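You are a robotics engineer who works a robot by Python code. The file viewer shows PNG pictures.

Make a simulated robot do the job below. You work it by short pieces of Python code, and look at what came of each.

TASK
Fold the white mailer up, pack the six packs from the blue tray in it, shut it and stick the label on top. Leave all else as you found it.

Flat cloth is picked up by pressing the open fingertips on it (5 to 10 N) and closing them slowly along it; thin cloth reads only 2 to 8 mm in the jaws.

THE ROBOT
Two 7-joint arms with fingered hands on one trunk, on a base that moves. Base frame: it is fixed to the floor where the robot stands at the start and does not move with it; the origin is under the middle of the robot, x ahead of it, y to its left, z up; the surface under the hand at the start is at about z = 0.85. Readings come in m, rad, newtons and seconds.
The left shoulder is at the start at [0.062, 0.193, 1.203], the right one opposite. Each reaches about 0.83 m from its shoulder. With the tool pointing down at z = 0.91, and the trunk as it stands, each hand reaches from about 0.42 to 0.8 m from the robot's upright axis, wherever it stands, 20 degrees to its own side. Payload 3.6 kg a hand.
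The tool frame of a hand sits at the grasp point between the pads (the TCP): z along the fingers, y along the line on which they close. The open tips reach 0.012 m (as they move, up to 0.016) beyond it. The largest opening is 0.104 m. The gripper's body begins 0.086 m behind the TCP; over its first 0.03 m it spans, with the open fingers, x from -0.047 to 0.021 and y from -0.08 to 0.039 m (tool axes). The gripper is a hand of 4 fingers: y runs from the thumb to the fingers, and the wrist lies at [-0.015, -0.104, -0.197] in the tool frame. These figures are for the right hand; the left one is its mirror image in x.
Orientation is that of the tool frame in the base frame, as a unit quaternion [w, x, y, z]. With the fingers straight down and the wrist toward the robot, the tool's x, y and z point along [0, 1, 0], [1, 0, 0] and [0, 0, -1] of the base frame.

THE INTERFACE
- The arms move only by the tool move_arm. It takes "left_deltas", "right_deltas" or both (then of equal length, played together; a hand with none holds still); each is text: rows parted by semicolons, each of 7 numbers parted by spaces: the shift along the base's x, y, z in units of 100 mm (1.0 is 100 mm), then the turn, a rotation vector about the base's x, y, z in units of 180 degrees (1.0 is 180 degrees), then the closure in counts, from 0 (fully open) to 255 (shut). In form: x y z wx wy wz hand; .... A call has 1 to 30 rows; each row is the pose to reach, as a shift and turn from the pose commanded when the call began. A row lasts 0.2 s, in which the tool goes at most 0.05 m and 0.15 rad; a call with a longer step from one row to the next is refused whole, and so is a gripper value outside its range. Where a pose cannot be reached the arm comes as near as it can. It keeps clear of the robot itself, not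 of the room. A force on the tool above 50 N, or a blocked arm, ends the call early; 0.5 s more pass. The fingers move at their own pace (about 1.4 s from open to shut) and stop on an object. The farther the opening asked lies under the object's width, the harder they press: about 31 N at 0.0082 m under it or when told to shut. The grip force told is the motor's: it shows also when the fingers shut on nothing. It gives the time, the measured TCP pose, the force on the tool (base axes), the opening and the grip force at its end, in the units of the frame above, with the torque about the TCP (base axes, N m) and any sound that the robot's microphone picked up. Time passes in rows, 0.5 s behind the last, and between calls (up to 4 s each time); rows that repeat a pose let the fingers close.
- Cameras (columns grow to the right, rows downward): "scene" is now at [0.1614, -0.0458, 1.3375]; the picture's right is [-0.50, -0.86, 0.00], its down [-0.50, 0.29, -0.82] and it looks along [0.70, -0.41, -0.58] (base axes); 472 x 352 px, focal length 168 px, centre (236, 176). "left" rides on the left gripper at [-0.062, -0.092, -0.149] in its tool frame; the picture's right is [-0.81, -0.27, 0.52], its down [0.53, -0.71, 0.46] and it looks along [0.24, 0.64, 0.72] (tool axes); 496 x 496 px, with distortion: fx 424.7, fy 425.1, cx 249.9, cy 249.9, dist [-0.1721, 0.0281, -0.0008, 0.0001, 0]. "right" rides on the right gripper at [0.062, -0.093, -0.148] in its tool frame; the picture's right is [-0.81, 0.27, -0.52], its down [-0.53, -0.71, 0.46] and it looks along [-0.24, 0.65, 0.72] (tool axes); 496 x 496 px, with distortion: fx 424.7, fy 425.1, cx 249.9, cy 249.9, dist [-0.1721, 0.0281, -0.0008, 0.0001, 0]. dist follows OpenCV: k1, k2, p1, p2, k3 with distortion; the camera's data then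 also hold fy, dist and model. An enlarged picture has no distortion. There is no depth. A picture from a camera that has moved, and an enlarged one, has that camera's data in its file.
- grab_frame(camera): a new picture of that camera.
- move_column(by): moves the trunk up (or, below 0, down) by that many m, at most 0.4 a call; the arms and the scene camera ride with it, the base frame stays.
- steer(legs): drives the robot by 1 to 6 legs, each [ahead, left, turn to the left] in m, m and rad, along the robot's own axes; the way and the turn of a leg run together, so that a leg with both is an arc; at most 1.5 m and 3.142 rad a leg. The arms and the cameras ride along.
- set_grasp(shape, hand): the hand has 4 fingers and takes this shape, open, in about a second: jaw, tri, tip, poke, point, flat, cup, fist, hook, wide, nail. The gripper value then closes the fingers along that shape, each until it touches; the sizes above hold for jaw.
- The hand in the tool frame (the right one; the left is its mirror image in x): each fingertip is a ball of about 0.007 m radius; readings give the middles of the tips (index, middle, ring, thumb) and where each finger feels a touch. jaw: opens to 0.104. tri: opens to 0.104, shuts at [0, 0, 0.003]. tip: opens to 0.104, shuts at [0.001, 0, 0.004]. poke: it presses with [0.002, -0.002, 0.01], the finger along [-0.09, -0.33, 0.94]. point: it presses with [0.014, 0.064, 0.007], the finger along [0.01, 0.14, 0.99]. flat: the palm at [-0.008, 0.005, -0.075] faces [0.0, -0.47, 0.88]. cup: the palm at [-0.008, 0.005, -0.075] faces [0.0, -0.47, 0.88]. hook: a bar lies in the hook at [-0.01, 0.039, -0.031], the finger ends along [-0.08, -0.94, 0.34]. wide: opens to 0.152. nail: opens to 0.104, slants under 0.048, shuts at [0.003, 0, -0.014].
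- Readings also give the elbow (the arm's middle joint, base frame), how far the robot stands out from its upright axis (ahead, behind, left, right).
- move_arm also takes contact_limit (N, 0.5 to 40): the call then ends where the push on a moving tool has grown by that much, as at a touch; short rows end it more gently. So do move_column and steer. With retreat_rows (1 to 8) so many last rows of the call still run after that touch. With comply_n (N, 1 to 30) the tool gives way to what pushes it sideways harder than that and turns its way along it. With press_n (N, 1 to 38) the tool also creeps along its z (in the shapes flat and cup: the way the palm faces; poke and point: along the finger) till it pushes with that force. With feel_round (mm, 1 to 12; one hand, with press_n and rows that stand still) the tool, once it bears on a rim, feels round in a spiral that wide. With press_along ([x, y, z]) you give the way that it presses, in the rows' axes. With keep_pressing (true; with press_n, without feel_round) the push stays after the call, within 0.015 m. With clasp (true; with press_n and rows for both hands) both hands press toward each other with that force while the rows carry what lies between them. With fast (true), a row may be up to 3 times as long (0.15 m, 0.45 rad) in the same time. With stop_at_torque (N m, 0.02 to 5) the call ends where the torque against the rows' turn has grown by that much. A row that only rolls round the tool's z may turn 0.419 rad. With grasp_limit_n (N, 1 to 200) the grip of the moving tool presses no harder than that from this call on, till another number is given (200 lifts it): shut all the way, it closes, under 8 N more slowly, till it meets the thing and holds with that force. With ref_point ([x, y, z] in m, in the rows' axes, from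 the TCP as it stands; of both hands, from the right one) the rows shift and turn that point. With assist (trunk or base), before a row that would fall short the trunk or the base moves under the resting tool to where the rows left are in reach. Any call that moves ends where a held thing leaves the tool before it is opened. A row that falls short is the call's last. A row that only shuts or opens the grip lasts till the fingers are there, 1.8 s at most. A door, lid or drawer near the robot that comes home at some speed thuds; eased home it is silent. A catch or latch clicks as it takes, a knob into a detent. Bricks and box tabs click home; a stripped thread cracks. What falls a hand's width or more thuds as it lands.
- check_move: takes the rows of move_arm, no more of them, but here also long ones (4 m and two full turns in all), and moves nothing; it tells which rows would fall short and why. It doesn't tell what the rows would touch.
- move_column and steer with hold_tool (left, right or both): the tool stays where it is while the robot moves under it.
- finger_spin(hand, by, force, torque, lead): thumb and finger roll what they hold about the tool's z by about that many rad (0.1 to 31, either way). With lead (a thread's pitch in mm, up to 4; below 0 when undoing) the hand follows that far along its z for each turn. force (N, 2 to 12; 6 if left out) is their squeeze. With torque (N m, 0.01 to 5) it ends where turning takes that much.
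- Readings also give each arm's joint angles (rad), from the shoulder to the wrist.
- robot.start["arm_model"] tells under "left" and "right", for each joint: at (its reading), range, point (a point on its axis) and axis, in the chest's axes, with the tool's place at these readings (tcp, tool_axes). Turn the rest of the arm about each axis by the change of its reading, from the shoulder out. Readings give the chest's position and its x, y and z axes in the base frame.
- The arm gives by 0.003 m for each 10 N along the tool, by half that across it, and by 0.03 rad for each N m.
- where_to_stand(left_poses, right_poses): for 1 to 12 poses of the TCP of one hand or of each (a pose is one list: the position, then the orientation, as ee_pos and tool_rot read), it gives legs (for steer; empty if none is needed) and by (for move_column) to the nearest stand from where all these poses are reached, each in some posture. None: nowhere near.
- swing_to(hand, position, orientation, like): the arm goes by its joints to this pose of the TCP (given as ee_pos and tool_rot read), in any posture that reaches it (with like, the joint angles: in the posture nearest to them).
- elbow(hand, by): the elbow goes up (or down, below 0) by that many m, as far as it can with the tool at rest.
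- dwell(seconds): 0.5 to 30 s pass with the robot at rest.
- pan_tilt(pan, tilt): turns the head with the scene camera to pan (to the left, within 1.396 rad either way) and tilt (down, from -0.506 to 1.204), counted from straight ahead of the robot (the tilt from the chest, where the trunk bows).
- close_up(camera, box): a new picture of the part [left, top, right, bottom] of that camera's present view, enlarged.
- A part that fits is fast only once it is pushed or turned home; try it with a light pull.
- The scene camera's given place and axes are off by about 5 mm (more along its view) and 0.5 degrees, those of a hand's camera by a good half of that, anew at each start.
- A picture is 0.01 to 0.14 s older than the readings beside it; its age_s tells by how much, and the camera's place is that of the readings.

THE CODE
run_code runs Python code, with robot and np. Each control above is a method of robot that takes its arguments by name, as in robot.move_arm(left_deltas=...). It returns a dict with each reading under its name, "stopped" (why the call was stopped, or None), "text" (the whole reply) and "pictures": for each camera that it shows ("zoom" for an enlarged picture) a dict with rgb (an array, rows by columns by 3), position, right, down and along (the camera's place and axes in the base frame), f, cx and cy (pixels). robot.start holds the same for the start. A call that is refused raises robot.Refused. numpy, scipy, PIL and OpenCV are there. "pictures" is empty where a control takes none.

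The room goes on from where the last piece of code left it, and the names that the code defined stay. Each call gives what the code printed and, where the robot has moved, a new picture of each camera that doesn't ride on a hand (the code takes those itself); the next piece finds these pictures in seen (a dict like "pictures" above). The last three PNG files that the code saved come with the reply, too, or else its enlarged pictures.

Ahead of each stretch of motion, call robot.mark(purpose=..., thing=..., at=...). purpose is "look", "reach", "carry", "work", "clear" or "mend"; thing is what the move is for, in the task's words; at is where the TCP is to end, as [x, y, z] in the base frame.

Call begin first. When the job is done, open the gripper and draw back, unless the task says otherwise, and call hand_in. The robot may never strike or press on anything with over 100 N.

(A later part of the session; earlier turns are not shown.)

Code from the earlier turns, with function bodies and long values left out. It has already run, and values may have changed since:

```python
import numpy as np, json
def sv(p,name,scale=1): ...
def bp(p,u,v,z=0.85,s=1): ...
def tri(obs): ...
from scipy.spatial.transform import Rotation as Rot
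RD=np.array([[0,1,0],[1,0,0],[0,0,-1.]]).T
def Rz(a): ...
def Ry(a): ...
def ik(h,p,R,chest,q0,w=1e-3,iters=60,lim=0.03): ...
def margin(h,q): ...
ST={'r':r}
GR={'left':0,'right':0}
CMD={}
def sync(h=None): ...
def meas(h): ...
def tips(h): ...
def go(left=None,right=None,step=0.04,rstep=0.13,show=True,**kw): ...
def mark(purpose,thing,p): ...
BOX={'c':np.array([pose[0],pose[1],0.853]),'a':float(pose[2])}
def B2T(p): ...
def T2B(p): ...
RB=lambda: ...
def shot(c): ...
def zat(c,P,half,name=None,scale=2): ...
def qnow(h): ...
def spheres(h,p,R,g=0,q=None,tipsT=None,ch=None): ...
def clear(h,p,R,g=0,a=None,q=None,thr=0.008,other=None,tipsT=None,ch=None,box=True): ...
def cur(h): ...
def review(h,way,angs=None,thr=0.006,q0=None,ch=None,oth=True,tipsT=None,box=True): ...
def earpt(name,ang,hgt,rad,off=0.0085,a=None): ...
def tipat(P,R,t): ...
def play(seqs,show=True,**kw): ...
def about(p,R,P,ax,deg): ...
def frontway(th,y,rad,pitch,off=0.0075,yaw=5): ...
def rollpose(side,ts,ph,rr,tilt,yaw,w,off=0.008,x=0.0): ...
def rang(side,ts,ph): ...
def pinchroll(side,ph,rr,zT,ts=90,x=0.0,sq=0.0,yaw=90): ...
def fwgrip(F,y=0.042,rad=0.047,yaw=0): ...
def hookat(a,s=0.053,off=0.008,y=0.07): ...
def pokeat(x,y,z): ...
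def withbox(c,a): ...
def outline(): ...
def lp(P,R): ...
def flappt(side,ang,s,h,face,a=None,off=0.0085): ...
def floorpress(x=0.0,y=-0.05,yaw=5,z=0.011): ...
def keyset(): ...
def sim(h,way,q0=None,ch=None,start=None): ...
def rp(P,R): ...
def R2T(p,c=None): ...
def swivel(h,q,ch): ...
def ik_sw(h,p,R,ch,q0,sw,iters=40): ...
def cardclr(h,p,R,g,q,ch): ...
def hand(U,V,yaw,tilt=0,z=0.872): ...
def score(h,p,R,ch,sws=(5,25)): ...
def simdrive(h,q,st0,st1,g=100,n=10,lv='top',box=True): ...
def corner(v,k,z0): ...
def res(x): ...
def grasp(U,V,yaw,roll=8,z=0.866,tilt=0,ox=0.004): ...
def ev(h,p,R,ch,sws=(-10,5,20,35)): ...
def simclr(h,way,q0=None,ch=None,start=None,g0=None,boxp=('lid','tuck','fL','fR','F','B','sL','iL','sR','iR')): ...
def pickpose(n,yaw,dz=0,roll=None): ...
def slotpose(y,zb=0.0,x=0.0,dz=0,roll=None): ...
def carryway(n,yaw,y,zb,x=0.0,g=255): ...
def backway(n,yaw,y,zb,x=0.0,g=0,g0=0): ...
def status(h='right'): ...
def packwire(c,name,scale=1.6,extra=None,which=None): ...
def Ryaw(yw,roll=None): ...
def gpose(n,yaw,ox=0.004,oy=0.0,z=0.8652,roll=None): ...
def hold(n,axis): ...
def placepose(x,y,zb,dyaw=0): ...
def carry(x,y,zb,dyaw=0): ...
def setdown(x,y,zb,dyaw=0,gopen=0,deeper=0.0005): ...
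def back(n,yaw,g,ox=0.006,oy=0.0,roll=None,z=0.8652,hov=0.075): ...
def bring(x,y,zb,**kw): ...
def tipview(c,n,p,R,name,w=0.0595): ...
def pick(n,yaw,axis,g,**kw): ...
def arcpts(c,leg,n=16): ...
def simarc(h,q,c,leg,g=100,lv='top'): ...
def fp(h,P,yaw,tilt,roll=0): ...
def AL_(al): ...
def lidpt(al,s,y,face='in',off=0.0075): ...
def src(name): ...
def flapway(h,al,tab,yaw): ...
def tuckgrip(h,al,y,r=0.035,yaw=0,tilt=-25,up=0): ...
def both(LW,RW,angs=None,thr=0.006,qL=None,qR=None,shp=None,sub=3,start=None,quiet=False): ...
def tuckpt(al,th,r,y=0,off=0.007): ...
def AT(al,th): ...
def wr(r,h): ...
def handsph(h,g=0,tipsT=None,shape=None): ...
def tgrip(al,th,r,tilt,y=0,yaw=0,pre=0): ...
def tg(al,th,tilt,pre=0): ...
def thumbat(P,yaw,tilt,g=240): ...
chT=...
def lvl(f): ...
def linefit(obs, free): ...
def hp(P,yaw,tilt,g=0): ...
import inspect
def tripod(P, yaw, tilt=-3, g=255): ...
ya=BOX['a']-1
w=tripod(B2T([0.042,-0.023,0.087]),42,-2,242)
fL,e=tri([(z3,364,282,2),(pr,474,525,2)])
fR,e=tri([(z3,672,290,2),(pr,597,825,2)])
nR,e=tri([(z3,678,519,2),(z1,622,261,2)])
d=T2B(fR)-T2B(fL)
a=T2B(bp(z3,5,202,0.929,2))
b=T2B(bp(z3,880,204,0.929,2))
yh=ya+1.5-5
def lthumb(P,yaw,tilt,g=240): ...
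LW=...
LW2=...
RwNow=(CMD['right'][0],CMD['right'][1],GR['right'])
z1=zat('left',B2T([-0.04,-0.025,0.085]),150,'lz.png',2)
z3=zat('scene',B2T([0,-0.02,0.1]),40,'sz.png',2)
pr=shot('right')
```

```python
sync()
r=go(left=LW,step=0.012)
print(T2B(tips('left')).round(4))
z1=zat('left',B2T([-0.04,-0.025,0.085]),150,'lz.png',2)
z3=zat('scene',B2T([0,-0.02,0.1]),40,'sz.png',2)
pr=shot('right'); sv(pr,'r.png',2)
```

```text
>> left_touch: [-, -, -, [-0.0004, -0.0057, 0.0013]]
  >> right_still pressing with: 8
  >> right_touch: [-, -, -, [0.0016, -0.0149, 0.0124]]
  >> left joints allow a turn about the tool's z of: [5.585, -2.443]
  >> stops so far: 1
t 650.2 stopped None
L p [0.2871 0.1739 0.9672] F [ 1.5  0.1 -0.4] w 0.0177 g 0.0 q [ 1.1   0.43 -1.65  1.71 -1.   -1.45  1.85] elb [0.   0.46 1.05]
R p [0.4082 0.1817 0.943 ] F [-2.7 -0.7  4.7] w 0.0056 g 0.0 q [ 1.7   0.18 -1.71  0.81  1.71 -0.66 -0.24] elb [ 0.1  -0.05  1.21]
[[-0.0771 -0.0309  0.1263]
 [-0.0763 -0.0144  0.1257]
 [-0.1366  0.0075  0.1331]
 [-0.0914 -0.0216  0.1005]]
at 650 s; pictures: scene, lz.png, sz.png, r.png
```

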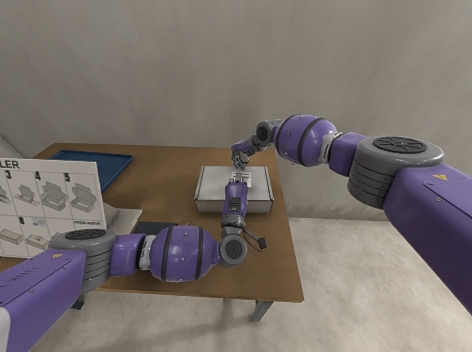

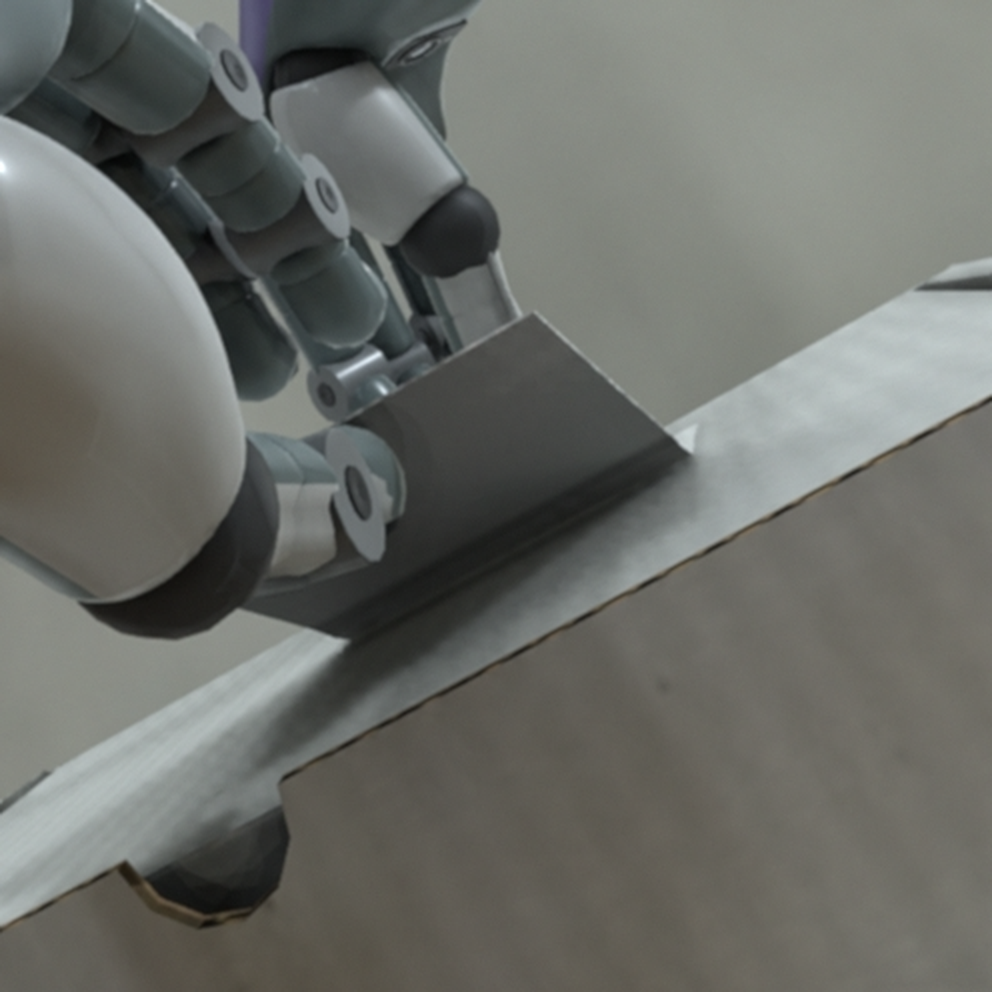

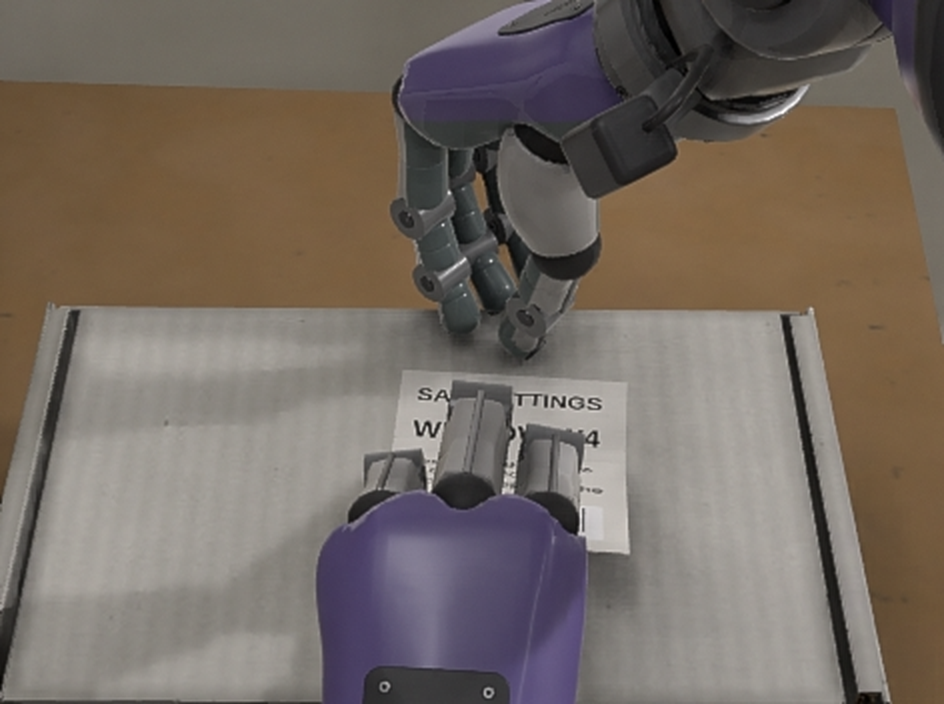

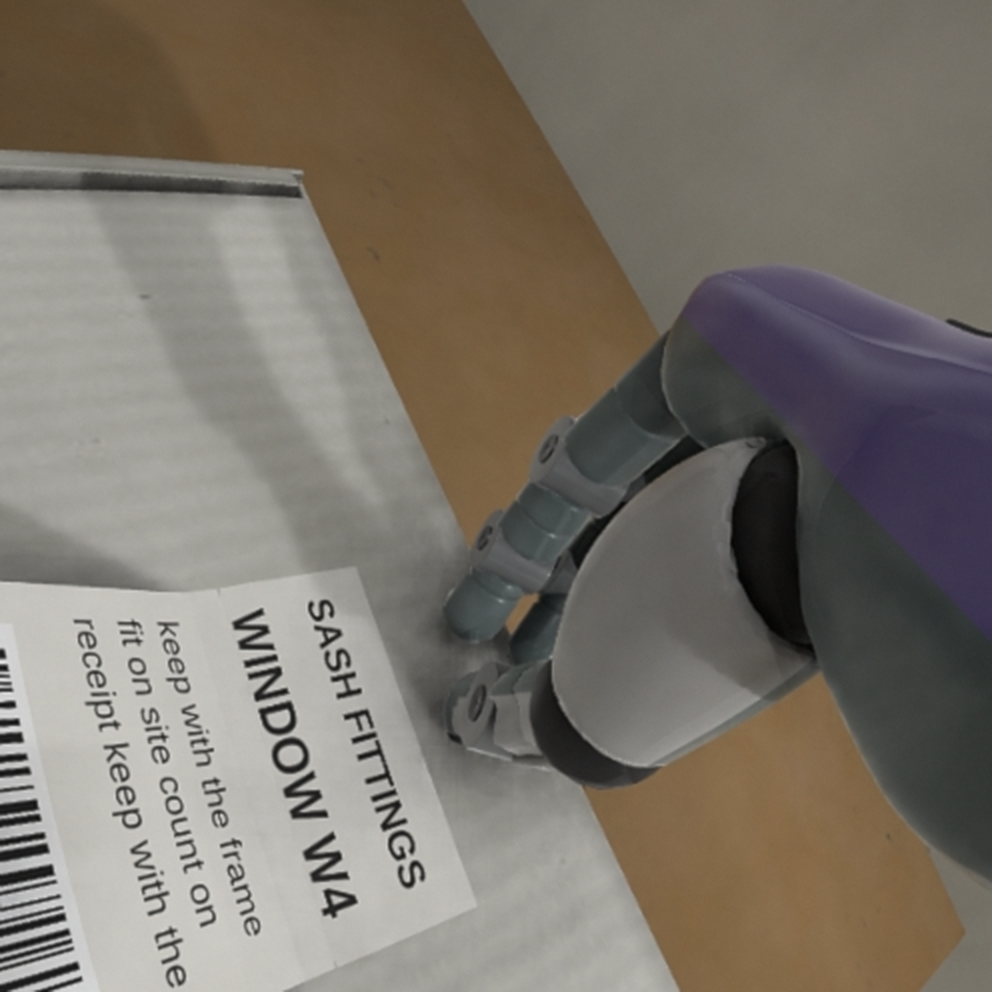

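```python
z2=zat('scene',B2T([-0.03,0,0.08]),60,'sz.png',2)
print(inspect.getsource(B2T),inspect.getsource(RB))
print(ST['r']['left_fingertips'],ST['r']['right_fingertips'])
print(T2B(tips('right')).round(4))
```

```text
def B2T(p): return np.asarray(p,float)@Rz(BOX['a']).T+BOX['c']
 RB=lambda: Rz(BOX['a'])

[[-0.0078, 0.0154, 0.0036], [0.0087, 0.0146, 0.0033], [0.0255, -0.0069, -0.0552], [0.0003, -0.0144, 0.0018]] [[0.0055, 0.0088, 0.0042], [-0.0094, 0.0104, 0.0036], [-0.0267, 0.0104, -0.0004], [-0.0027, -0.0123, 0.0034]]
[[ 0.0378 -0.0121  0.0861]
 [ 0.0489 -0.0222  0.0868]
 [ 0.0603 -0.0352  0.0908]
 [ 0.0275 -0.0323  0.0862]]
at 650 s; pictures: sz.png
```

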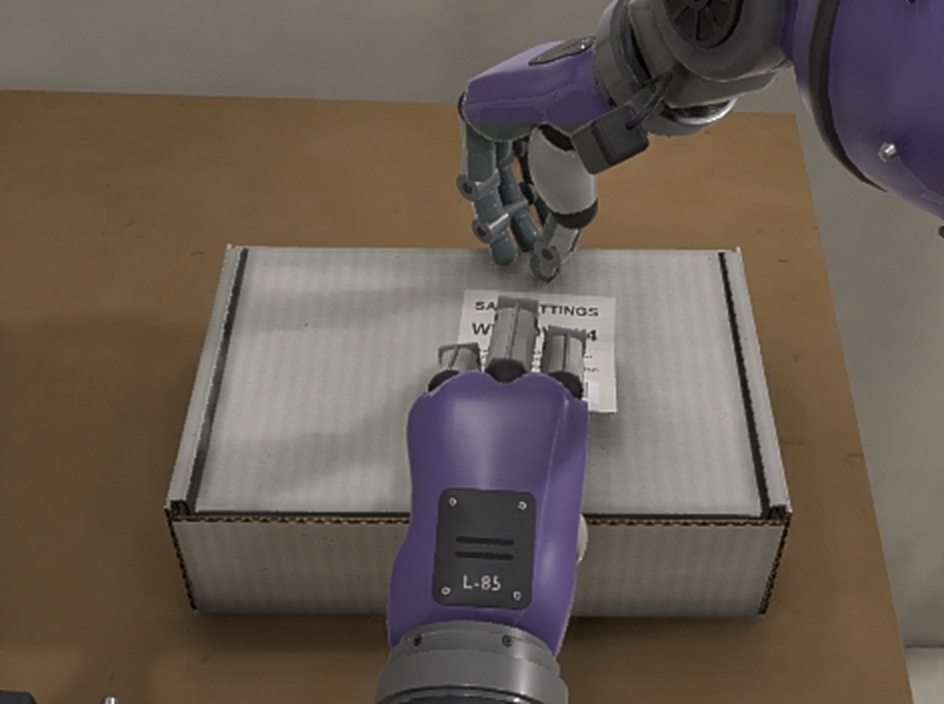

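```python
C={nm:bp(z2,*a,0.930,2) for nm,a in dict(BL=(249,248),BR=(720,252),FR=(760,514),FL=(195,510)).items()}
for k,v in C.items(): print(k,T2B(v).round(4))
cen=np.mean(list(C.values()),0); dd=(C['BL']-C['BR'])+(C['FL']-C['FR']); ang=np.degrees(np.arctan2(-dd[0],dd[1]))
print(cen,ang)
BOXold=dict(BOX)
BOX['c']=np.array([cen[0]-0.001,cen[1],0.853]); BOX['a']=ang
print(BOX)
lf=[T2B(bp(z2,*a,0.929,2)) for a in((464,290),(615,297))]; print('label far',np.round(lf,4),np.degrees(np.arctan2((lf[1]-lf[0])[0],-(lf[1]-lf[0])[1])))
print('L tips',T2B(tips('left')).round(4)); print('R tips',T2B(tips('right')).round(4))
p,R=meas('left'); print(Rot.from_matrix(RB().T@R@RD.T).as_euler('ZYX',degrees=True).round(1))
th=T2B(tips('left')[3])
def lth(P,yaw,tilt,g):
    w=0.104*(1-g/255); R=RB()@Rz(yaw)@Ry(tilt)@RD; return (np.asarray(P)-R@np.array([0,-(0.0065+w/2),0.002]),R,g)
ch=chT()
for rx,ryaw in((0.037,42),(0.037,50),(0.02,50)):
    wr=tripod(B2T([rx,-0.027,0.085]),ryaw,-2,242); qR,e=ik('right',wr[0],wr[1],ch,qnow('right')); SR=spheres('right',*wr,qR)
    for lyaw in(-3,-15):
      for tilt in(-50,-40,-30,-20):
        wl=lth(B2T([th[0],th[1],0.092]),lyaw,tilt,200); qL,e2=ik('left',wl[0],wl[1],ch,qnow('left')); SL=spheres('left',*wl,qL)
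        D=np.linalg.norm(SL[0][:,None]-SR[0][None],axis=2)-SL[1][:,None]-SR[1][None]; i,j=np.unravel_index(D.argmin(),D.shape)
        print(rx,ryaw,lyaw,tilt,round(e,4),round(e2,4),margin('right',qR).min().round(2),margin('left',qL).min().round(2),'hh',int(D.min()*1000),SL[2][i],SR[2][j])
```

```text
BL [0.055  0.1197 0.077 ]
BR [ 0.0497 -0.1277  0.077 ]
FR [-0.1238 -0.1213  0.077 ]
FL [-0.1191  0.1219  0.077 ]
[0.3377 0.1976 0.93  ] 2.491515485185156
{'c': array([0.3367, 0.1976, 0.853 ]), 'a': np.float64(2.491515485185156)}
label far [[ 0.0576  0.0096  0.076 ]
 [ 0.0532 -0.0671  0.076 ]] -3.2891254330494455
L tips [[-0.0409 -0.03    0.1263]
 [-0.0405 -0.0135  0.1257]
 [-0.1012  0.0072  0.1331]
 [-0.0555 -0.0209  0.1005]]
R tips [[ 0.0735 -0.0089  0.0861]
 [ 0.0848 -0.0187  0.0868]
 [ 0.0965 -0.0314  0.0908]
 [ 0.0637 -0.0293  0.0862]]
[ -3.7 -63.1   0.1]
0.037 42 -3 -50 0.0 0.0 0.73 0.61 hh 30 palm camera
0.037 42 -3 -40 0.0 0.0 0.73 0.62 hh 26 indexP thenar
0.037 42 -3 -30 0.0 0.0 0.73 0.62 hh 18 indexP thenar
0.037 42 -3 -20 0.0 0.0 0.73 0.62 hh 11 indexP thenar
0.037 42 -15 -50 0.0 0.0 0.73 0.66 hh 33 palm camera
0.037 42 -15 -40 0.0 0.0 0.73 0.61 hh 25 middleP thenar
0.037 42 -15 -30 0.0 0.0 0.73 0.61 hh 15 middleP thenar
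0.037 42 -15 -20 0.0 0.0 0.73 0.66 hh 7 middleP thenar
0.037 50 -3 -50 0.0 0.0 0.72 0.61 hh 36 index thenar
0.037 50 -3 -40 0.0 0.0 0.72 0.62 hh 29 indexP thenar
0.037 50 -3 -30 0.0 0.0 0.72 0.62 hh 21 indexP thenar
0.037 50 -3 -20 0.0 0.0 0.72 0.62 hh 15 indexP thenar
0.037 50 -15 -50 0.0 0.0 0.72 0.66 hh 37 index thenar
0.037 50 -15 -40 0.0 0.0 0.72 0.61 hh 28 middleP thenar
0.037 50 -15 -30 0.0 0.0 0.72 0.61 hh 19 middleP thenar
0.037 50 -15 -20 0.0 0.0 0.72 0.66 hh 11 middleP thenar
0.02 50 -3 -50 0.0 0.0 0.77 0.61 hh 21 index thenar
0.02 50 -3 -40 0.0 0.0 0.77 0.62 hh 14 indexP thenar
0.02 50 -3 -30 0.0 0.0 0.77 0.62 hh 7 indexP thenar
0.02 50 -3 -20 0.0 0.0 0.77 0.62 hh 1 indexP thenar
0.02 50 -15 -50 0.0 0.0 0.77 0.66 hh 21 index thenar
0.02 50 -15 -40 0.0 0.0 0.77 0.61 hh 14 indexP thenar
0.02 50 -15 -30 0.0 0.0 0.77 0.61 hh 5 indexP thenar
0.02 50 -15 -20 0.0 0.0 0.77 0.66 hh -1 indexP thenar
at 650 s; pictures: none, as the robot has not moved
```

```python
sync()
RW=[tripod(B2T([0.068,-0.021,0.092]),44,-2,230),tripod(B2T([0.045,-0.027,0.092]),46,-2,230),tripod(B2T([0.038,-0.028,0.087]),46,-2,230)]
Lnow=(CMD['left'][0],CMD['left'][1],GR['left'])
LW=[lth(B2T([-0.056,th[1],0.098]),-3.5,-53,212),lth(B2T([-0.058,th[1],0.095]),-3.5,-43,208),lth(B2T([-0.062,th[1],0.094]),-3.5,-33,205),lth(B2T([-0.071,th[1],0.094]),-3.5,-31,205)]
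qL,qR=both([Lnow]*3+LW,RW+[RW[-1]]*4,thr=0.025)
```

```text
0 L [-0.051 -0.022  0.114] m0.56 {'disp:forearm': 24, 'F:thumb': 22, 'lid:thumb': 12, 'lid:thumbTip': 10, 'tuck:thumb': 17, 'tuck:thumbTip': 24} | R [ 0.065 -0.021  0.096] m0.60 {'B:index': 13, 'B:indexTip': 11, 'B:middle': 11, 'B:middleTip': 5, 'B:ring': 15, 'B:ringTip': 10, 'B:thumbTip': 21, 'lid:index': 8, 'lid:indexTip': 2, 'lid:middle': 10, 'lid:middleTip': 3, 'lid:ring': 15, 'lid:ringTip': 9, 'lid:thumb': 10, 'lid:thumbTip': 3} 
1 L [-0.051 -0.022  0.114] m0.56 {'disp:forearm': 24, 'F:thumb': 22, 'lid:thumb': 12, 'lid:thumbTip': 10, 'tuck:thumb': 17, 'tuck:thumbTip': 24} | R [ 0.042 -0.027  0.096] m0.65 {'B:index': 23, 'B:indexTip': 22, 'B:middle': 17, 'B:middleTip': 13, 'B:ring': 17, 'B:ringTip': 12, 'lid:index': 11, 'lid:indexTip': 6, 'lid:middle': 13, 'lid:middleTip': 6, 'lid:ring': 15, 'lid:ringTip': 10, 'lid:thumb': 13, 'lid:thumbTip': 6} 
2 L [-0.051 -0.022  0.114] m0.56 {'disp:forearm': 24, 'F:thumb': 22, 'lid:thumb': 12, 'lid:thumbTip': 10, 'tuck:thumb': 17, 'tuck:thumbTip': 24} | R [ 0.035 -0.028  0.091] m0.72 {'B:ring': 19, 'B:ringTip': 18, 'lid:index': 6, 'lid:indexTip': 1, 'lid:middle': 8, 'lid:middleTip': 1, 'lid:ring': 10, 'lid:ringTip': 5, 'lid:thumb': 8, 'lid:thumbTip': 1} 
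3 L [-0.048 -0.021  0.111] m0.58 {'F:thumb': 23, 'lid:thumb': 11, 'lid:thumbTip': 8, 'tuck:thumb': 17, 'tuck:thumbTip': 22} | R [ 0.035 -0.028  0.091] m0.73 {'B:ring': 20, 'B:ringTip': 19, 'lid:index': 6, 'lid:indexTip': 1, 'lid:middle': 8, 'lid:middleTip': 1, 'lid:ring': 10, 'lid:ringTip': 5, 'lid:thumb': 8, 'lid:thumbTip': 1} 
4 L [-0.048 -0.022  0.107] m0.61 {'lid:thumb': 9, 'lid:thumbTip': 5, 'tuck:thumb': 16, 'tuck:thumbTip': 18} | R [ 0.035 -0.028  0.091] m0.73 {'B:ring': 20, 'B:ringTip': 19, 'lid:index': 6, 'lid:indexTip': 1, 'lid:middle': 8, 'lid:middleTip': 1, 'lid:ring': 10, 'lid:ringTip': 5, 'lid:thumb': 8, 'lid:thumbTip': 1} 
5 L [-0.049 -0.022  0.105] m0.61 {'lid:thumb': 9, 'lid:thumbTip': 4, 'tuck:thumb': 14, 'tuck:thumbTip': 14, 'lid:indexTip': 23, 'lid:middleTip': 23, 'F:thumb': 25, 'other:palm': 29} | R [ 0.035 -0.028  0.091] m0.73 {'B:ring': 20, 'B:ringTip': 19, 'lid:index': 6, 'lid:indexTip': 1, 'lid:middle': 8, 'lid:middleTip': 1, 'lid:ring': 10, 'lid:ringTip': 5, 'lid:thumb': 8, 'lid:thumbTip': 1} 
6 L [-0.058 -0.022  0.104] m0.58 {'F:thumb': 19, 'F:thumbTip': 19, 'lid:indexTip': 22, 'lid:middleTip': 22, 'lid:thumb': 9, 'lid:thumbTip': 4, 'tuck:thumb': 11, 'tuck:thumbTip': 8, 'other:palm': 29} | R [ 0.035 -0.028  0.091] m0.73 {'B:ring': 20, 'B:ringTip': 19, 'lid:index': 6, 'lid:indexTip': 1, 'lid:middle': 8, 'lid:middleTip': 1, 'lid:ring': 10, 'lid:ringTip': 5, 'lid:thumb': 8, 'lid:thumbTip': 1}
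at 650 s; pictures: none, as the robot has not moved
```

```python
mark('mend','label',RW[-1][0])
r=go(right=RW,step=0.015,show=False)
if not r.get('bad'):
    r=go(right=[RW[-1]]*5,press_n=16,press_along=[0,0,-1],keep_pressing=True)
    sync('right')
print(T2B(tips('right')).round(4))
z3=zat('scene',B2T([0,-0.02,0.1]),45,'sz.png',2)
z1=zat('left',B2T([-0.04,-0.025,0.085]),150,'lz.png',2)
```

```text
>> left_mean force: [-0.09, -0.27, 0.24]
  >> left_touch: [-, -, -, [-0.0004, -0.0095, 0.0018]]
  >> right_mean force: [-1.53, -1.53, 12.27]
  >> right_still pressing with: 16
  >> right_touch: [[0.007, 0.0044, 0.0077], [-0.0083, 0.0047, 0.0096], -, [0.003, -0.0041, 0.0075]]
  >> right joints allow a turn about the tool's z of: [0.0, -0.524]
  >> stops so far: 1
t 653.1 stopped None
L p [0.2852 0.1755 0.966 ] F [-0.2  0.3  0.1] w 0.0182 g 0.1 q [ 1.1   0.43 -1.65  1.72 -1.   -1.45  1.85] elb [0.   0.46 1.06]
R p [0.3741 0.1718 0.9396] F [-1.9 -1.9 12.8] w 0.0095 g 4.0 q [ 1.72  0.32 -1.75  1.09  1.61 -0.61 -0.1 ] elb [ 0.09 -0.09  1.21]
[[ 0.0359 -0.0188  0.0843]
 [ 0.0494 -0.0303  0.0851]
 [ 0.0647 -0.0367  0.087 ]
 [ 0.0332 -0.0299  0.0864]]
at 653 s; pictures: scene, sz.png, lz.png
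```

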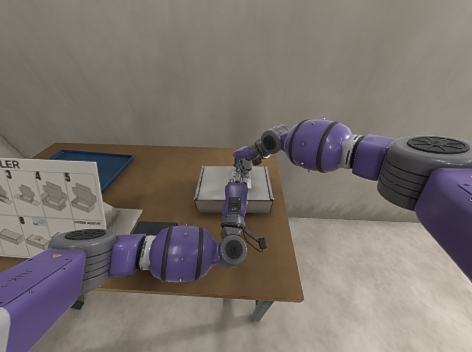

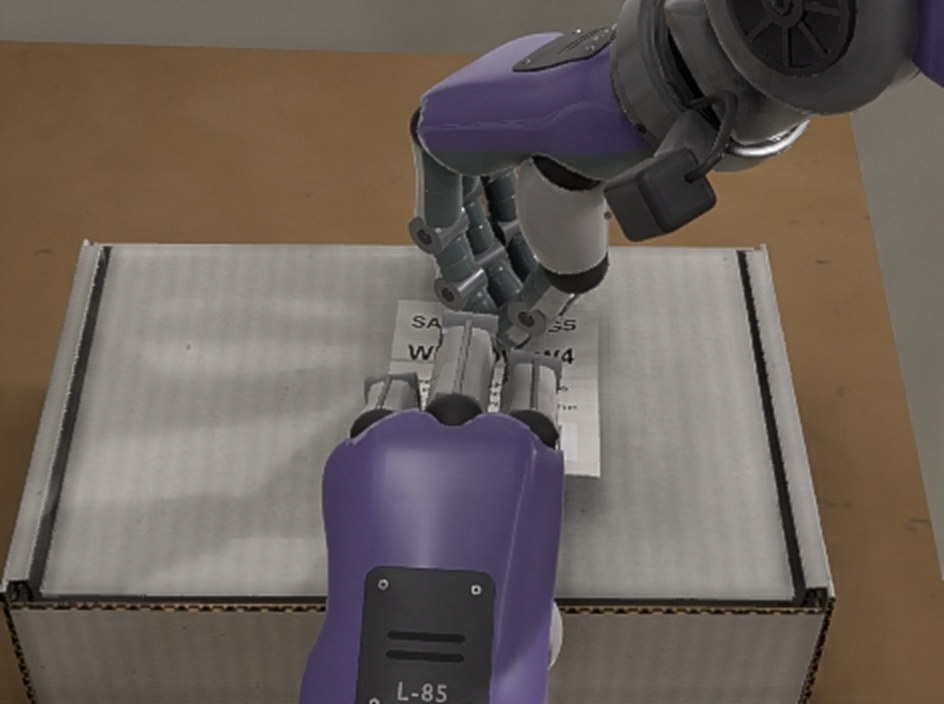

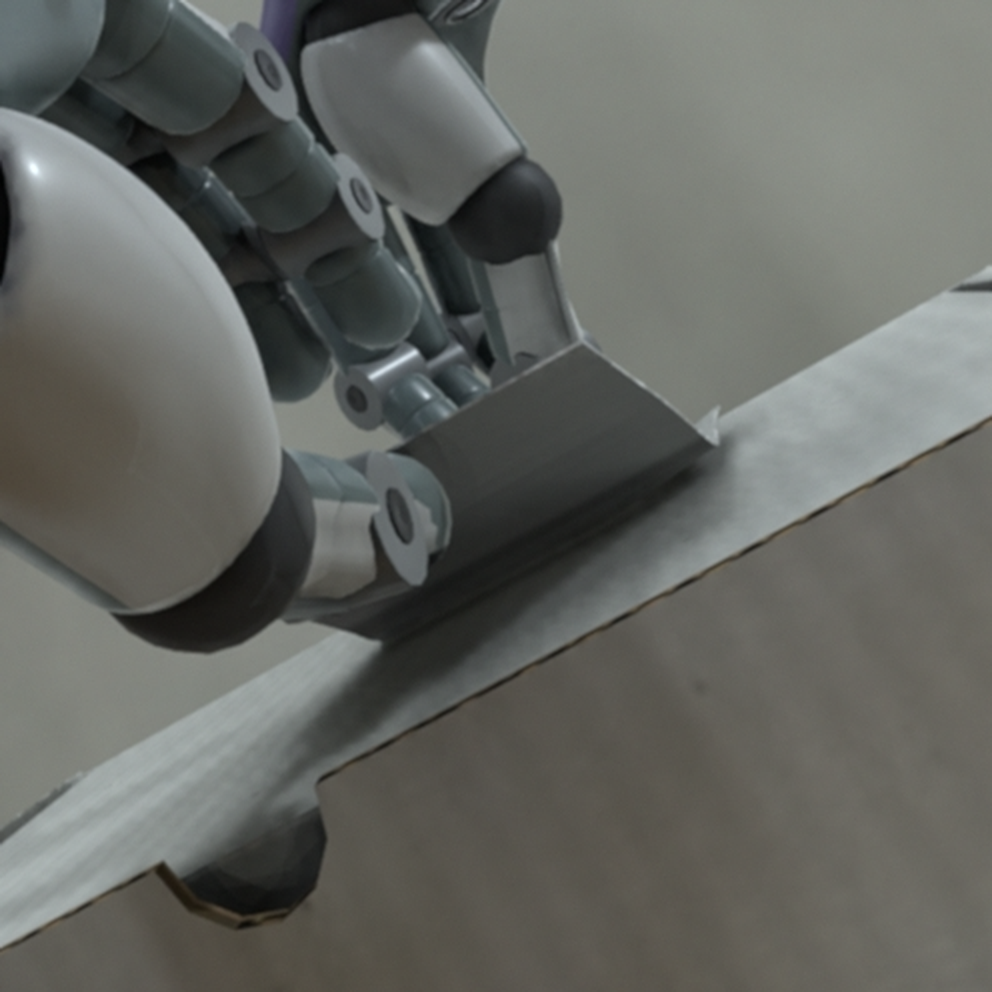

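```python
za=zat('left',B2T([0.03,-0.065,0.08]),45,'a.png',2)
zb=zat('scene',B2T([0.01,-0.03,0.085]),22,'b.png',2)
pr=shot('right'); sv(pr,'r.png',2)
```

```text
at 653 s; pictures: a.png, b.png, r.png
```

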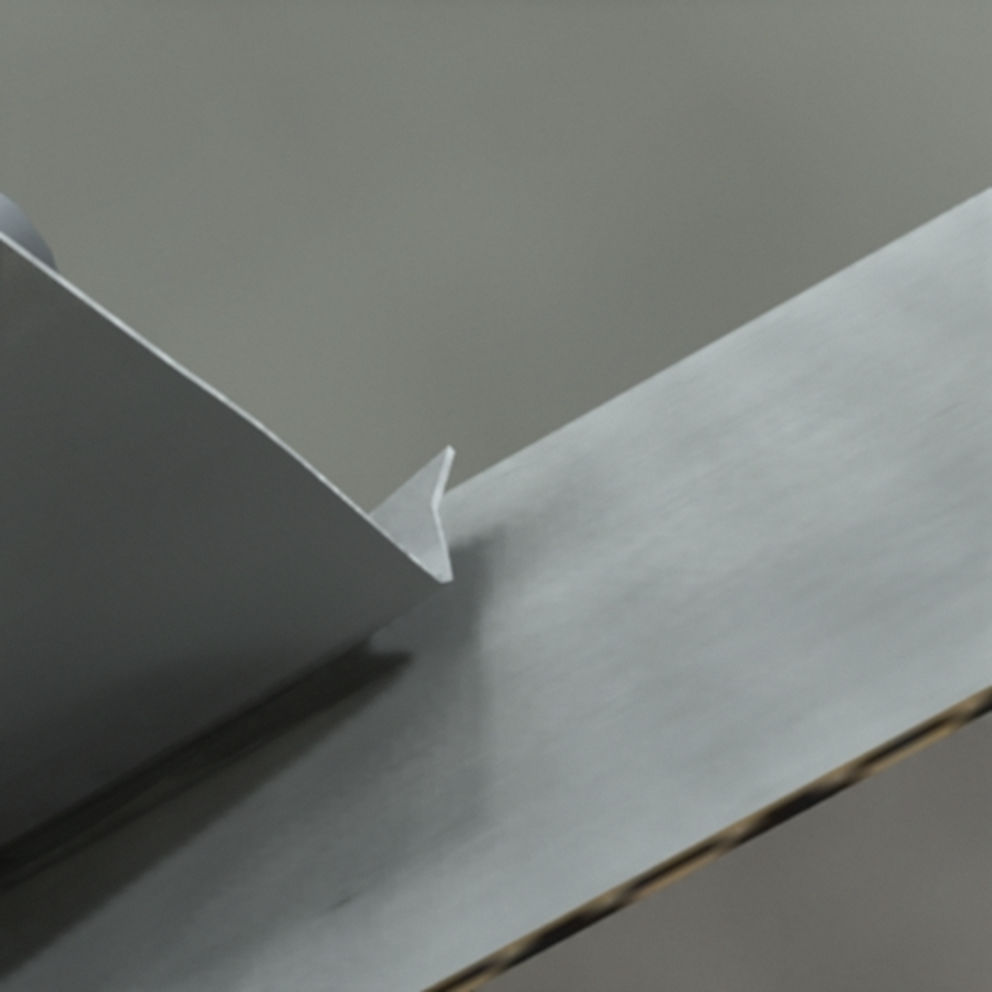

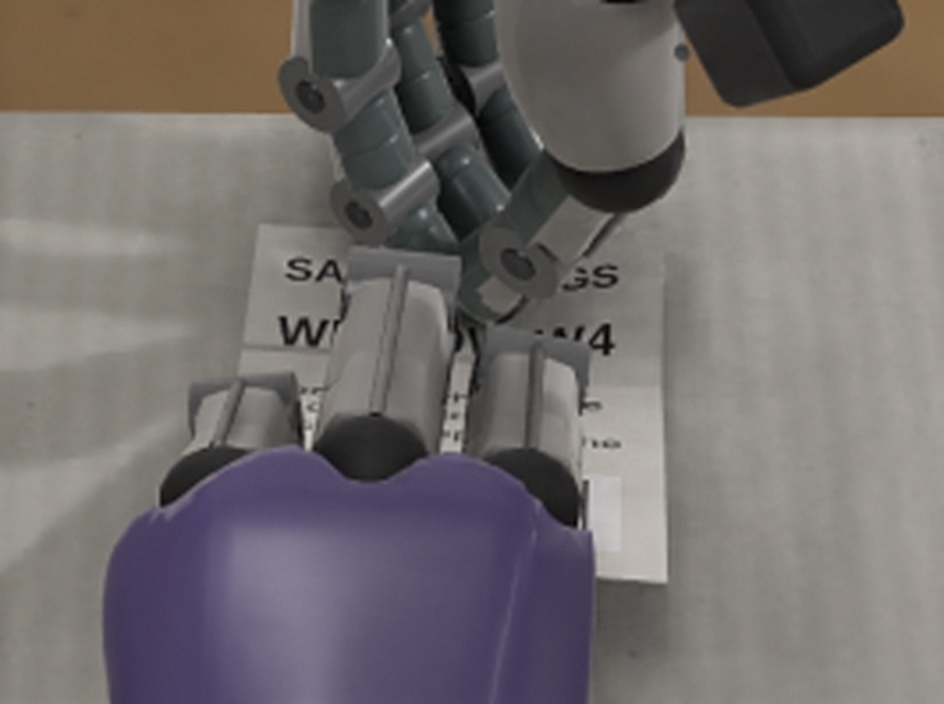

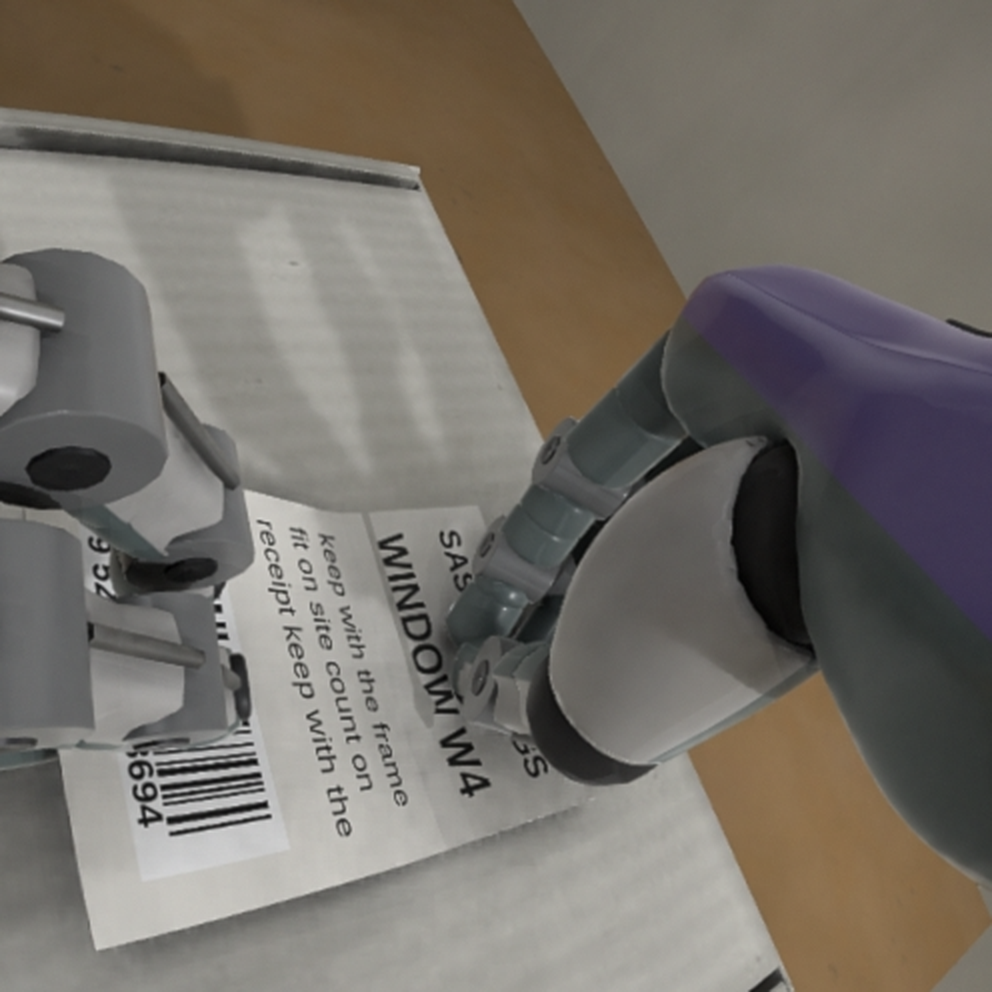

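```python
mark('mend','label',LW[-1][0])
r=go(left=LW,step=0.006,rstep=0.09,contact_limit=7)
print(T2B(tips('left')).round(4))
z3=zat('scene',B2T([0,-0.02,0.1]),45,'sz.png',2)
z1=zat('left',B2T([-0.04,-0.025,0.085]),150,'lz.png',2)
pr=shot('right'); sv(pr,'r.png',2)
```

```text
>> right_still pressing with: 16
  >> right_touch: [[0.0106, 0.0077, 0.0113], [-0.0101, 0.0069, 0.0102], -, [0.0039, -0.0074, 0.0098]]
  >> left joints allow a turn about the tool's z of: [1.745, -1.047]
  >> stops so far: 1
t 655.8 stopped None
L p [0.2786 0.1731 0.9556] F [-0.1  0.3 -0.2] w 0.0199 g 0.1 q [ 1.19  0.46 -1.45  1.92 -0.24 -1.42  1.48] elb [0.02 0.47 1.08]
R p [0.3737 0.1732 0.9409] F [-0.3 -0.6 14.9] w 0.0104 g 1.9 q [ 1.72  0.32 -1.75  1.09  1.61 -0.61 -0.1 ] elb [ 0.09 -0.09  1.21]
[[-0.0434 -0.0321  0.1077]
 [-0.0424 -0.0137  0.1082]
 [-0.092   0.0052  0.1466]
 [-0.0735 -0.0212  0.0903]]
at 656 s; pictures: scene, sz.png, lz.png, r.png
```

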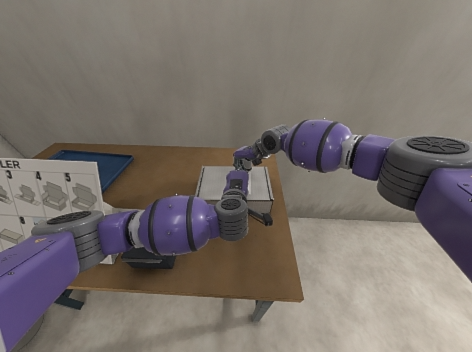

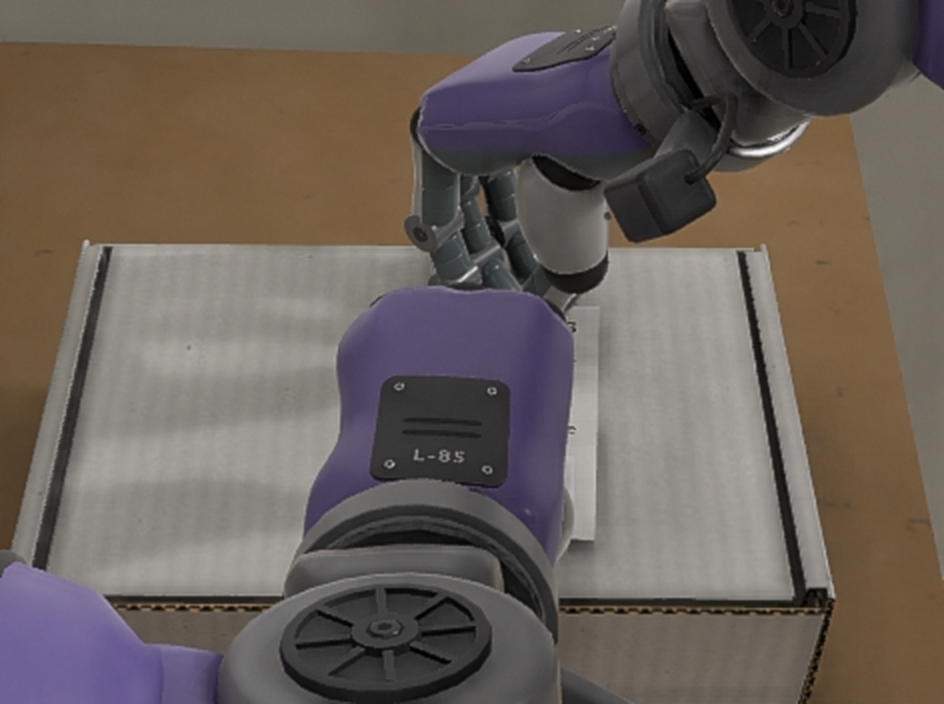

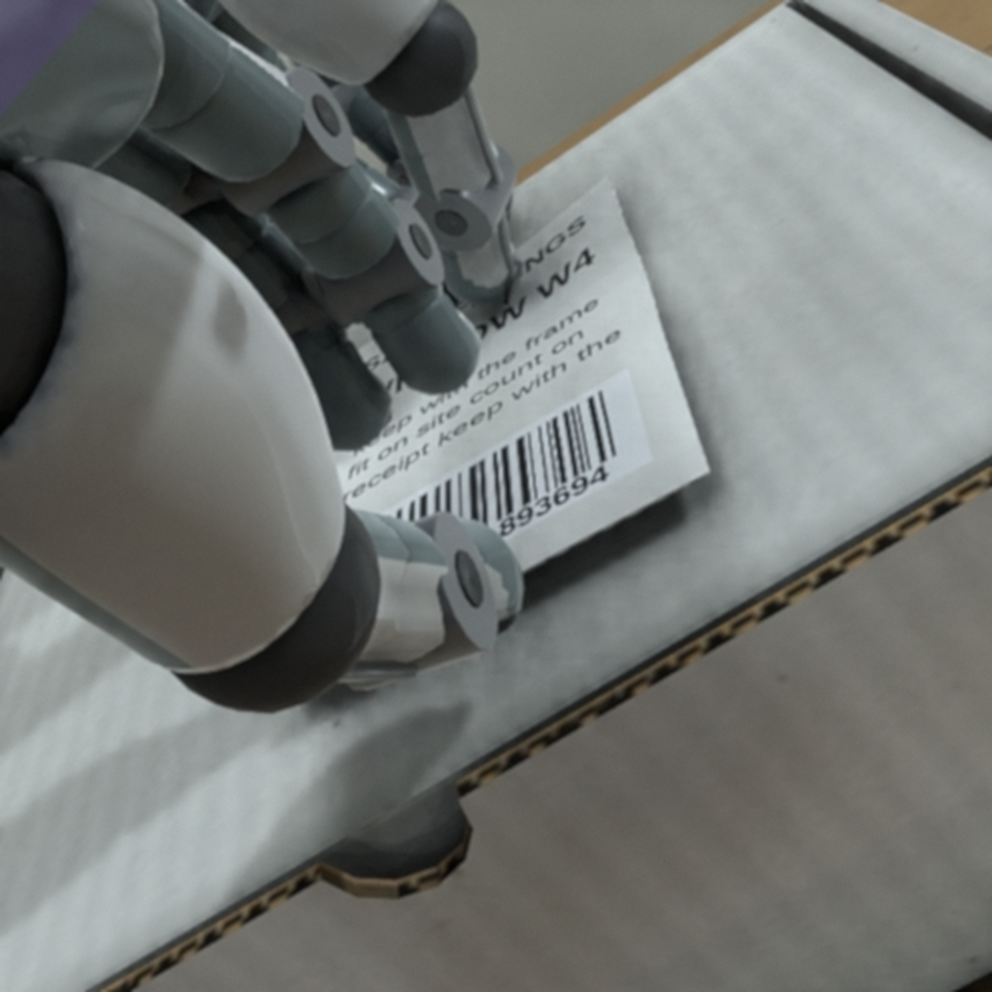

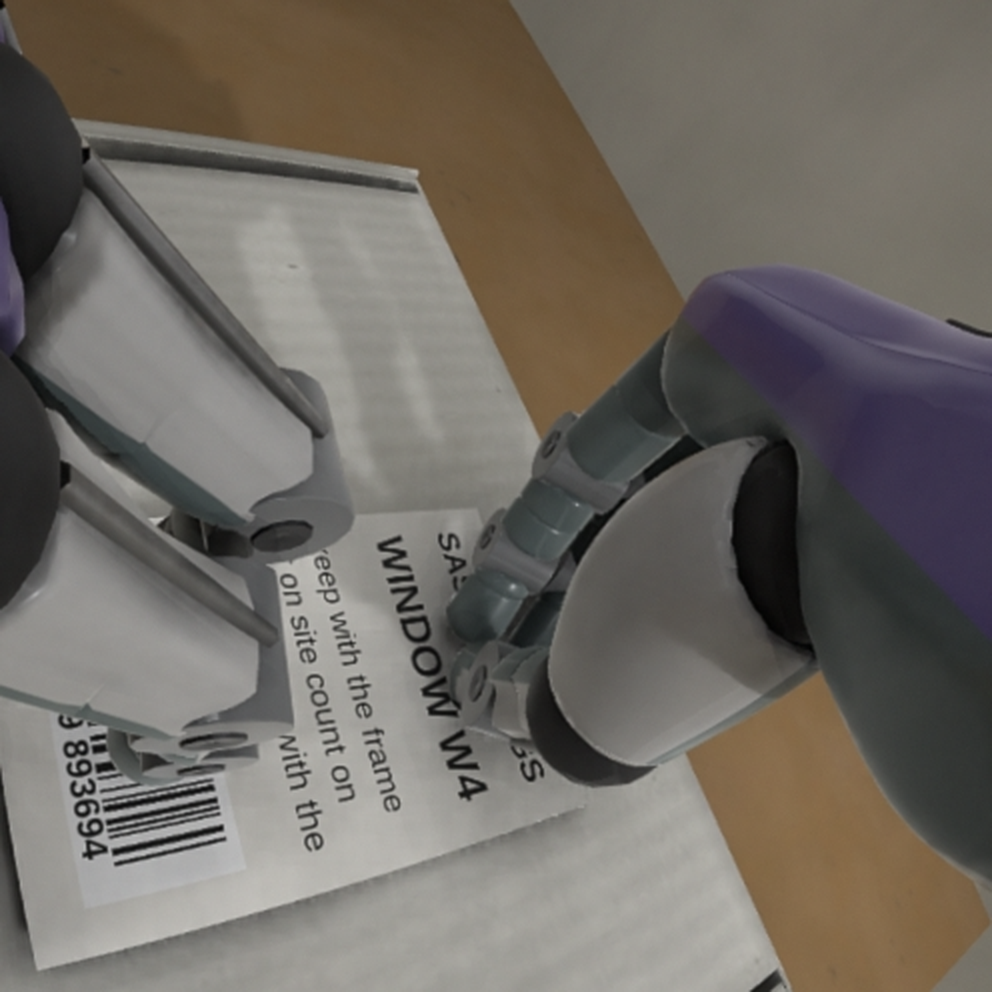

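```python
Rnow=(CMD['right'][0],CMD['right'][1],GR['right'])
LW=[lth(B2T([-0.075,-0.012,0.106]),-5,-31,212),lth(B2T([-0.066,0.05,0.108]),-16,-32,225),lth(B2T([-0.048,0.085,0.098]),-25,-33,230),lth(B2T([-0.045,0.088,0.089]),-26,-33,230)]
qL,qR=both(LW,[Rnow]*4,thr=0.012)
def lab(s,t,z=0.085):
    # s along the label (+ far), t across (+ left), from the label's centre
    a=np.radians(-3.3); c=np.array([-0.0015,-0.0255])
    return B2T([c[0]+s*np.cos(a)-t*np.sin(a),c[1]+s*np.sin(a)+t*np.cos(a),z])
SW=[tripod(lab(*st),46,-2,230) for st in((-0.046,0),(-0.046,-0.022),(0.043,-0.022),(0.043,0.021),(-0.046,0.021))]
both([LW[-1]]*5,SW,thr=0.012,qL=qL,qR=qR,start=(LW[-1],Rnow))
ch=chT(); SL=spheres('left',*LW[-1],qL); q=qR
for w in SW:
    q,e=ik('right',w[0],w[1],ch,q); SR=spheres('right',*w,q)
    D=np.linalg.norm(SL[0][:,None]-SR[0][None],axis=2)-SL[1][:,None]-SR[1][None]; i,j=np.unravel_index(D.argmin(),D.shape); print(int(D.min()*1000),SL[2][i],SR[2][j])
```

```text
0 L [-0.063 -0.013  0.116] m0.52 {'lid:thumbTip': 8, 'tuck:thumbTip': 11, 'other:palm': 21} | R [ 0.036 -0.027  0.087] m0.72 {'lid:index': 2, 'lid:indexTip': -3, 'lid:middle': 4, 'lid:middleTip': -3, 'lid:ring': 6, 'lid:ringTip': 1, 'lid:thumb': 4, 'lid:thumbTip': -3} 
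1 L [-0.057  0.047  0.116] m0.45 {} | R [ 0.036 -0.027  0.087] m0.72 {'lid:index': 2, 'lid:indexTip': -3, 'lid:middle': 4, 'lid:middleTip': -3, 'lid:ring': 6, 'lid:ringTip': 1, 'lid:thumb': 4, 'lid:thumbTip': -3} 
2 L [-0.04   0.081  0.106] m0.47 {'lid:thumbTip': 8} | R [ 0.036 -0.027  0.087] m0.72 {'lid:index': 2, 'lid:indexTip': -3, 'lid:middle': 4, 'lid:middleTip': -3, 'lid:ring': 6, 'lid:ringTip': 1, 'lid:thumb': 4, 'lid:thumbTip': -3} 
3 L [-0.037  0.084  0.097] m0.56 {'lid:thumb': 4, 'lid:thumbTip': 0} | R [ 0.036 -0.027  0.087] m0.72 {'lid:index': 2, 'lid:indexTip': -3, 'lid:middle': 4, 'lid:middleTip': -3, 'lid:ring': 6, 'lid:ringTip': 1, 'lid:thumb': 4, 'lid:thumbTip': -3} 
0 L [-0.037  0.084  0.097] m0.58 {'lid:thumb': 4, 'lid:thumbTip': 0} | R [-0.05  -0.023  0.089] m0.67 {'lid:index': 2, 'lid:indexTip': -3, 'lid:middle': 4, 'lid:middleTip': -3, 'lid:ring': 6, 'lid:ringTip': 1, 'lid:thumb': 4, 'lid:thumbTip': -3} 
1 L [-0.037  0.084  0.097] m0.58 {'lid:thumb': 4, 'lid:thumbTip': 0} | R [-0.052 -0.045  0.089] m0.66 {'lid:index': 3, 'lid:indexTip': -3, 'lid:middle': 4, 'lid:middleTip': -3, 'lid:ring': 6, 'lid:ringTip': 2, 'lid:thumb': 4, 'lid:thumbTip': -3} 
2 L [-0.037  0.084  0.097] m0.58 {'lid:thumb': 4, 'lid:thumbTip': 0} | R [ 0.037 -0.05   0.089] m0.66 {'lid:index': 3, 'lid:indexTip': -2, 'lid:middle': 5, 'lid:middleTip': -2, 'lid:ring': 7, 'lid:ringTip': 2, 'lid:thumb': 5, 'lid:thumbTip': -2} 
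3 L [-0.037  0.084  0.097] m0.58 {'lid:thumb': 4, 'lid:thumbTip': 0} | R [ 0.04  -0.007  0.089] m0.65 {'lid:index': 4, 'lid:indexTip': -1, 'lid:middle': 6, 'lid:middleTip': -1, 'lid:ring': 8, 'lid:ringTip': 3, 'lid:thumb': 6, 'lid:thumbTip': -1} 
4 L [-0.037  0.084  0.097] m0.58 {'lid:thumb': 4, 'lid:thumbTip': 0} | R [-0.049 -0.002  0.089] m0.57 {'lid:index': 3, 'lid:indexTip': -3, 'lid:middle': 4, 'lid:middleTip': -3, 'lid:ring': 7, 'lid:ringTip': 2, 'lid:thumb': 4, 'lid:thumbTip': -3} 
51 indexP indexP
73 indexP indexP
108 indexP indexP
77 middleP palm
30 indexP indexP
at 656 s; pictures: none, as the robot has not moved
```

```python
LW[0]=lth(B2T([-0.08,-0.008,0.104]),-6,-33,212)
both(LW[:2],[Rnow]*2,thr=0.012)
mark('reach','white mailer',LW[-1][0])
r=go(left=LW,step=0.025,show=False)
if not r.get('bad'):
    mark('work','white mailer',LW[-1][0])
    r=go(left=[LW[-1]]*4,press_n=12,press_along=[0,0,-1],keep_pressing=True)
sync()
print(T2B(tips('left')).round(4))
z3=zat('scene',B2T([0,-0.02,0.1]),45,'sz.png',2)
z1=zat('left',B2T([-0.0,-0.025,0.085]),150,'lz.png',2)
pr=shot('right'); sv(pr,'r.png',2)
```

```text
0 L [-0.068 -0.009  0.114] m0.50 {'lid:thumbTip': 7, 'tuck:thumbTip': 10, 'other:palm': 24} | R [ 0.036 -0.027  0.087] m0.72 {'lid:index': 2, 'lid:indexTip': -3, 'lid:middle': 4, 'lid:middleTip': -3, 'lid:ring': 6, 'lid:ringTip': 1, 'lid:thumb': 4, 'lid:thumbTip': -3} 
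1 L [-0.057  0.047  0.116] m0.45 {} | R [ 0.036 -0.027  0.087] m0.72 {'lid:index': 2, 'lid:indexTip': -3, 'lid:middle': 4, 'lid:middleTip': -3, 'lid:ring': 6, 'lid:ringTip': 1, 'lid:thumb': 4, 'lid:thumbTip': -3} 
  >> left_mean force: [-1.44, 1.88, 6.59]
  >> left_still pressing with: 12
  >> left_touch: [-, -, -, [-0.003, -0.0099, 0.0109]]
  >> right_mean force: [0.23, -0.54, 15.12]
  >> right_still pressing with: 16
  >> right_touch: [[0.0097, 0.0083, 0.011], [-0.0096, 0.0071, 0.0093], -, [0.0025, -0.008, 0.0103]]
  >> left joints allow a turn about the tool's z of: [5.236, -2.618]
  >> stops so far: 1
t 659.0 stopped None
L p [0.2957 0.2802 0.9425] F [-3.3  2.7 10.9] w 0.0102 g 0.0 q [ 1.2   0.93 -1.45  1.91 -0.29 -0.58  1.52] elb [-0.04  0.59  1.14]
R p [0.3736 0.1733 0.9408] F [ 0.8 -0.6 15.3] w 0.0105 g 1.0 q [ 1.71  0.32 -1.75  1.08  1.61 -0.61 -0.11] elb [ 0.09 -0.1   1.21]
[[-0.0304  0.0707  0.0925]
 [-0.0214  0.0875  0.0932]
 [-0.0586  0.1229  0.1312]
 [-0.0427  0.0862  0.0839]]
at 659 s; pictures: scene, sz.png, lz.png, r.png
```

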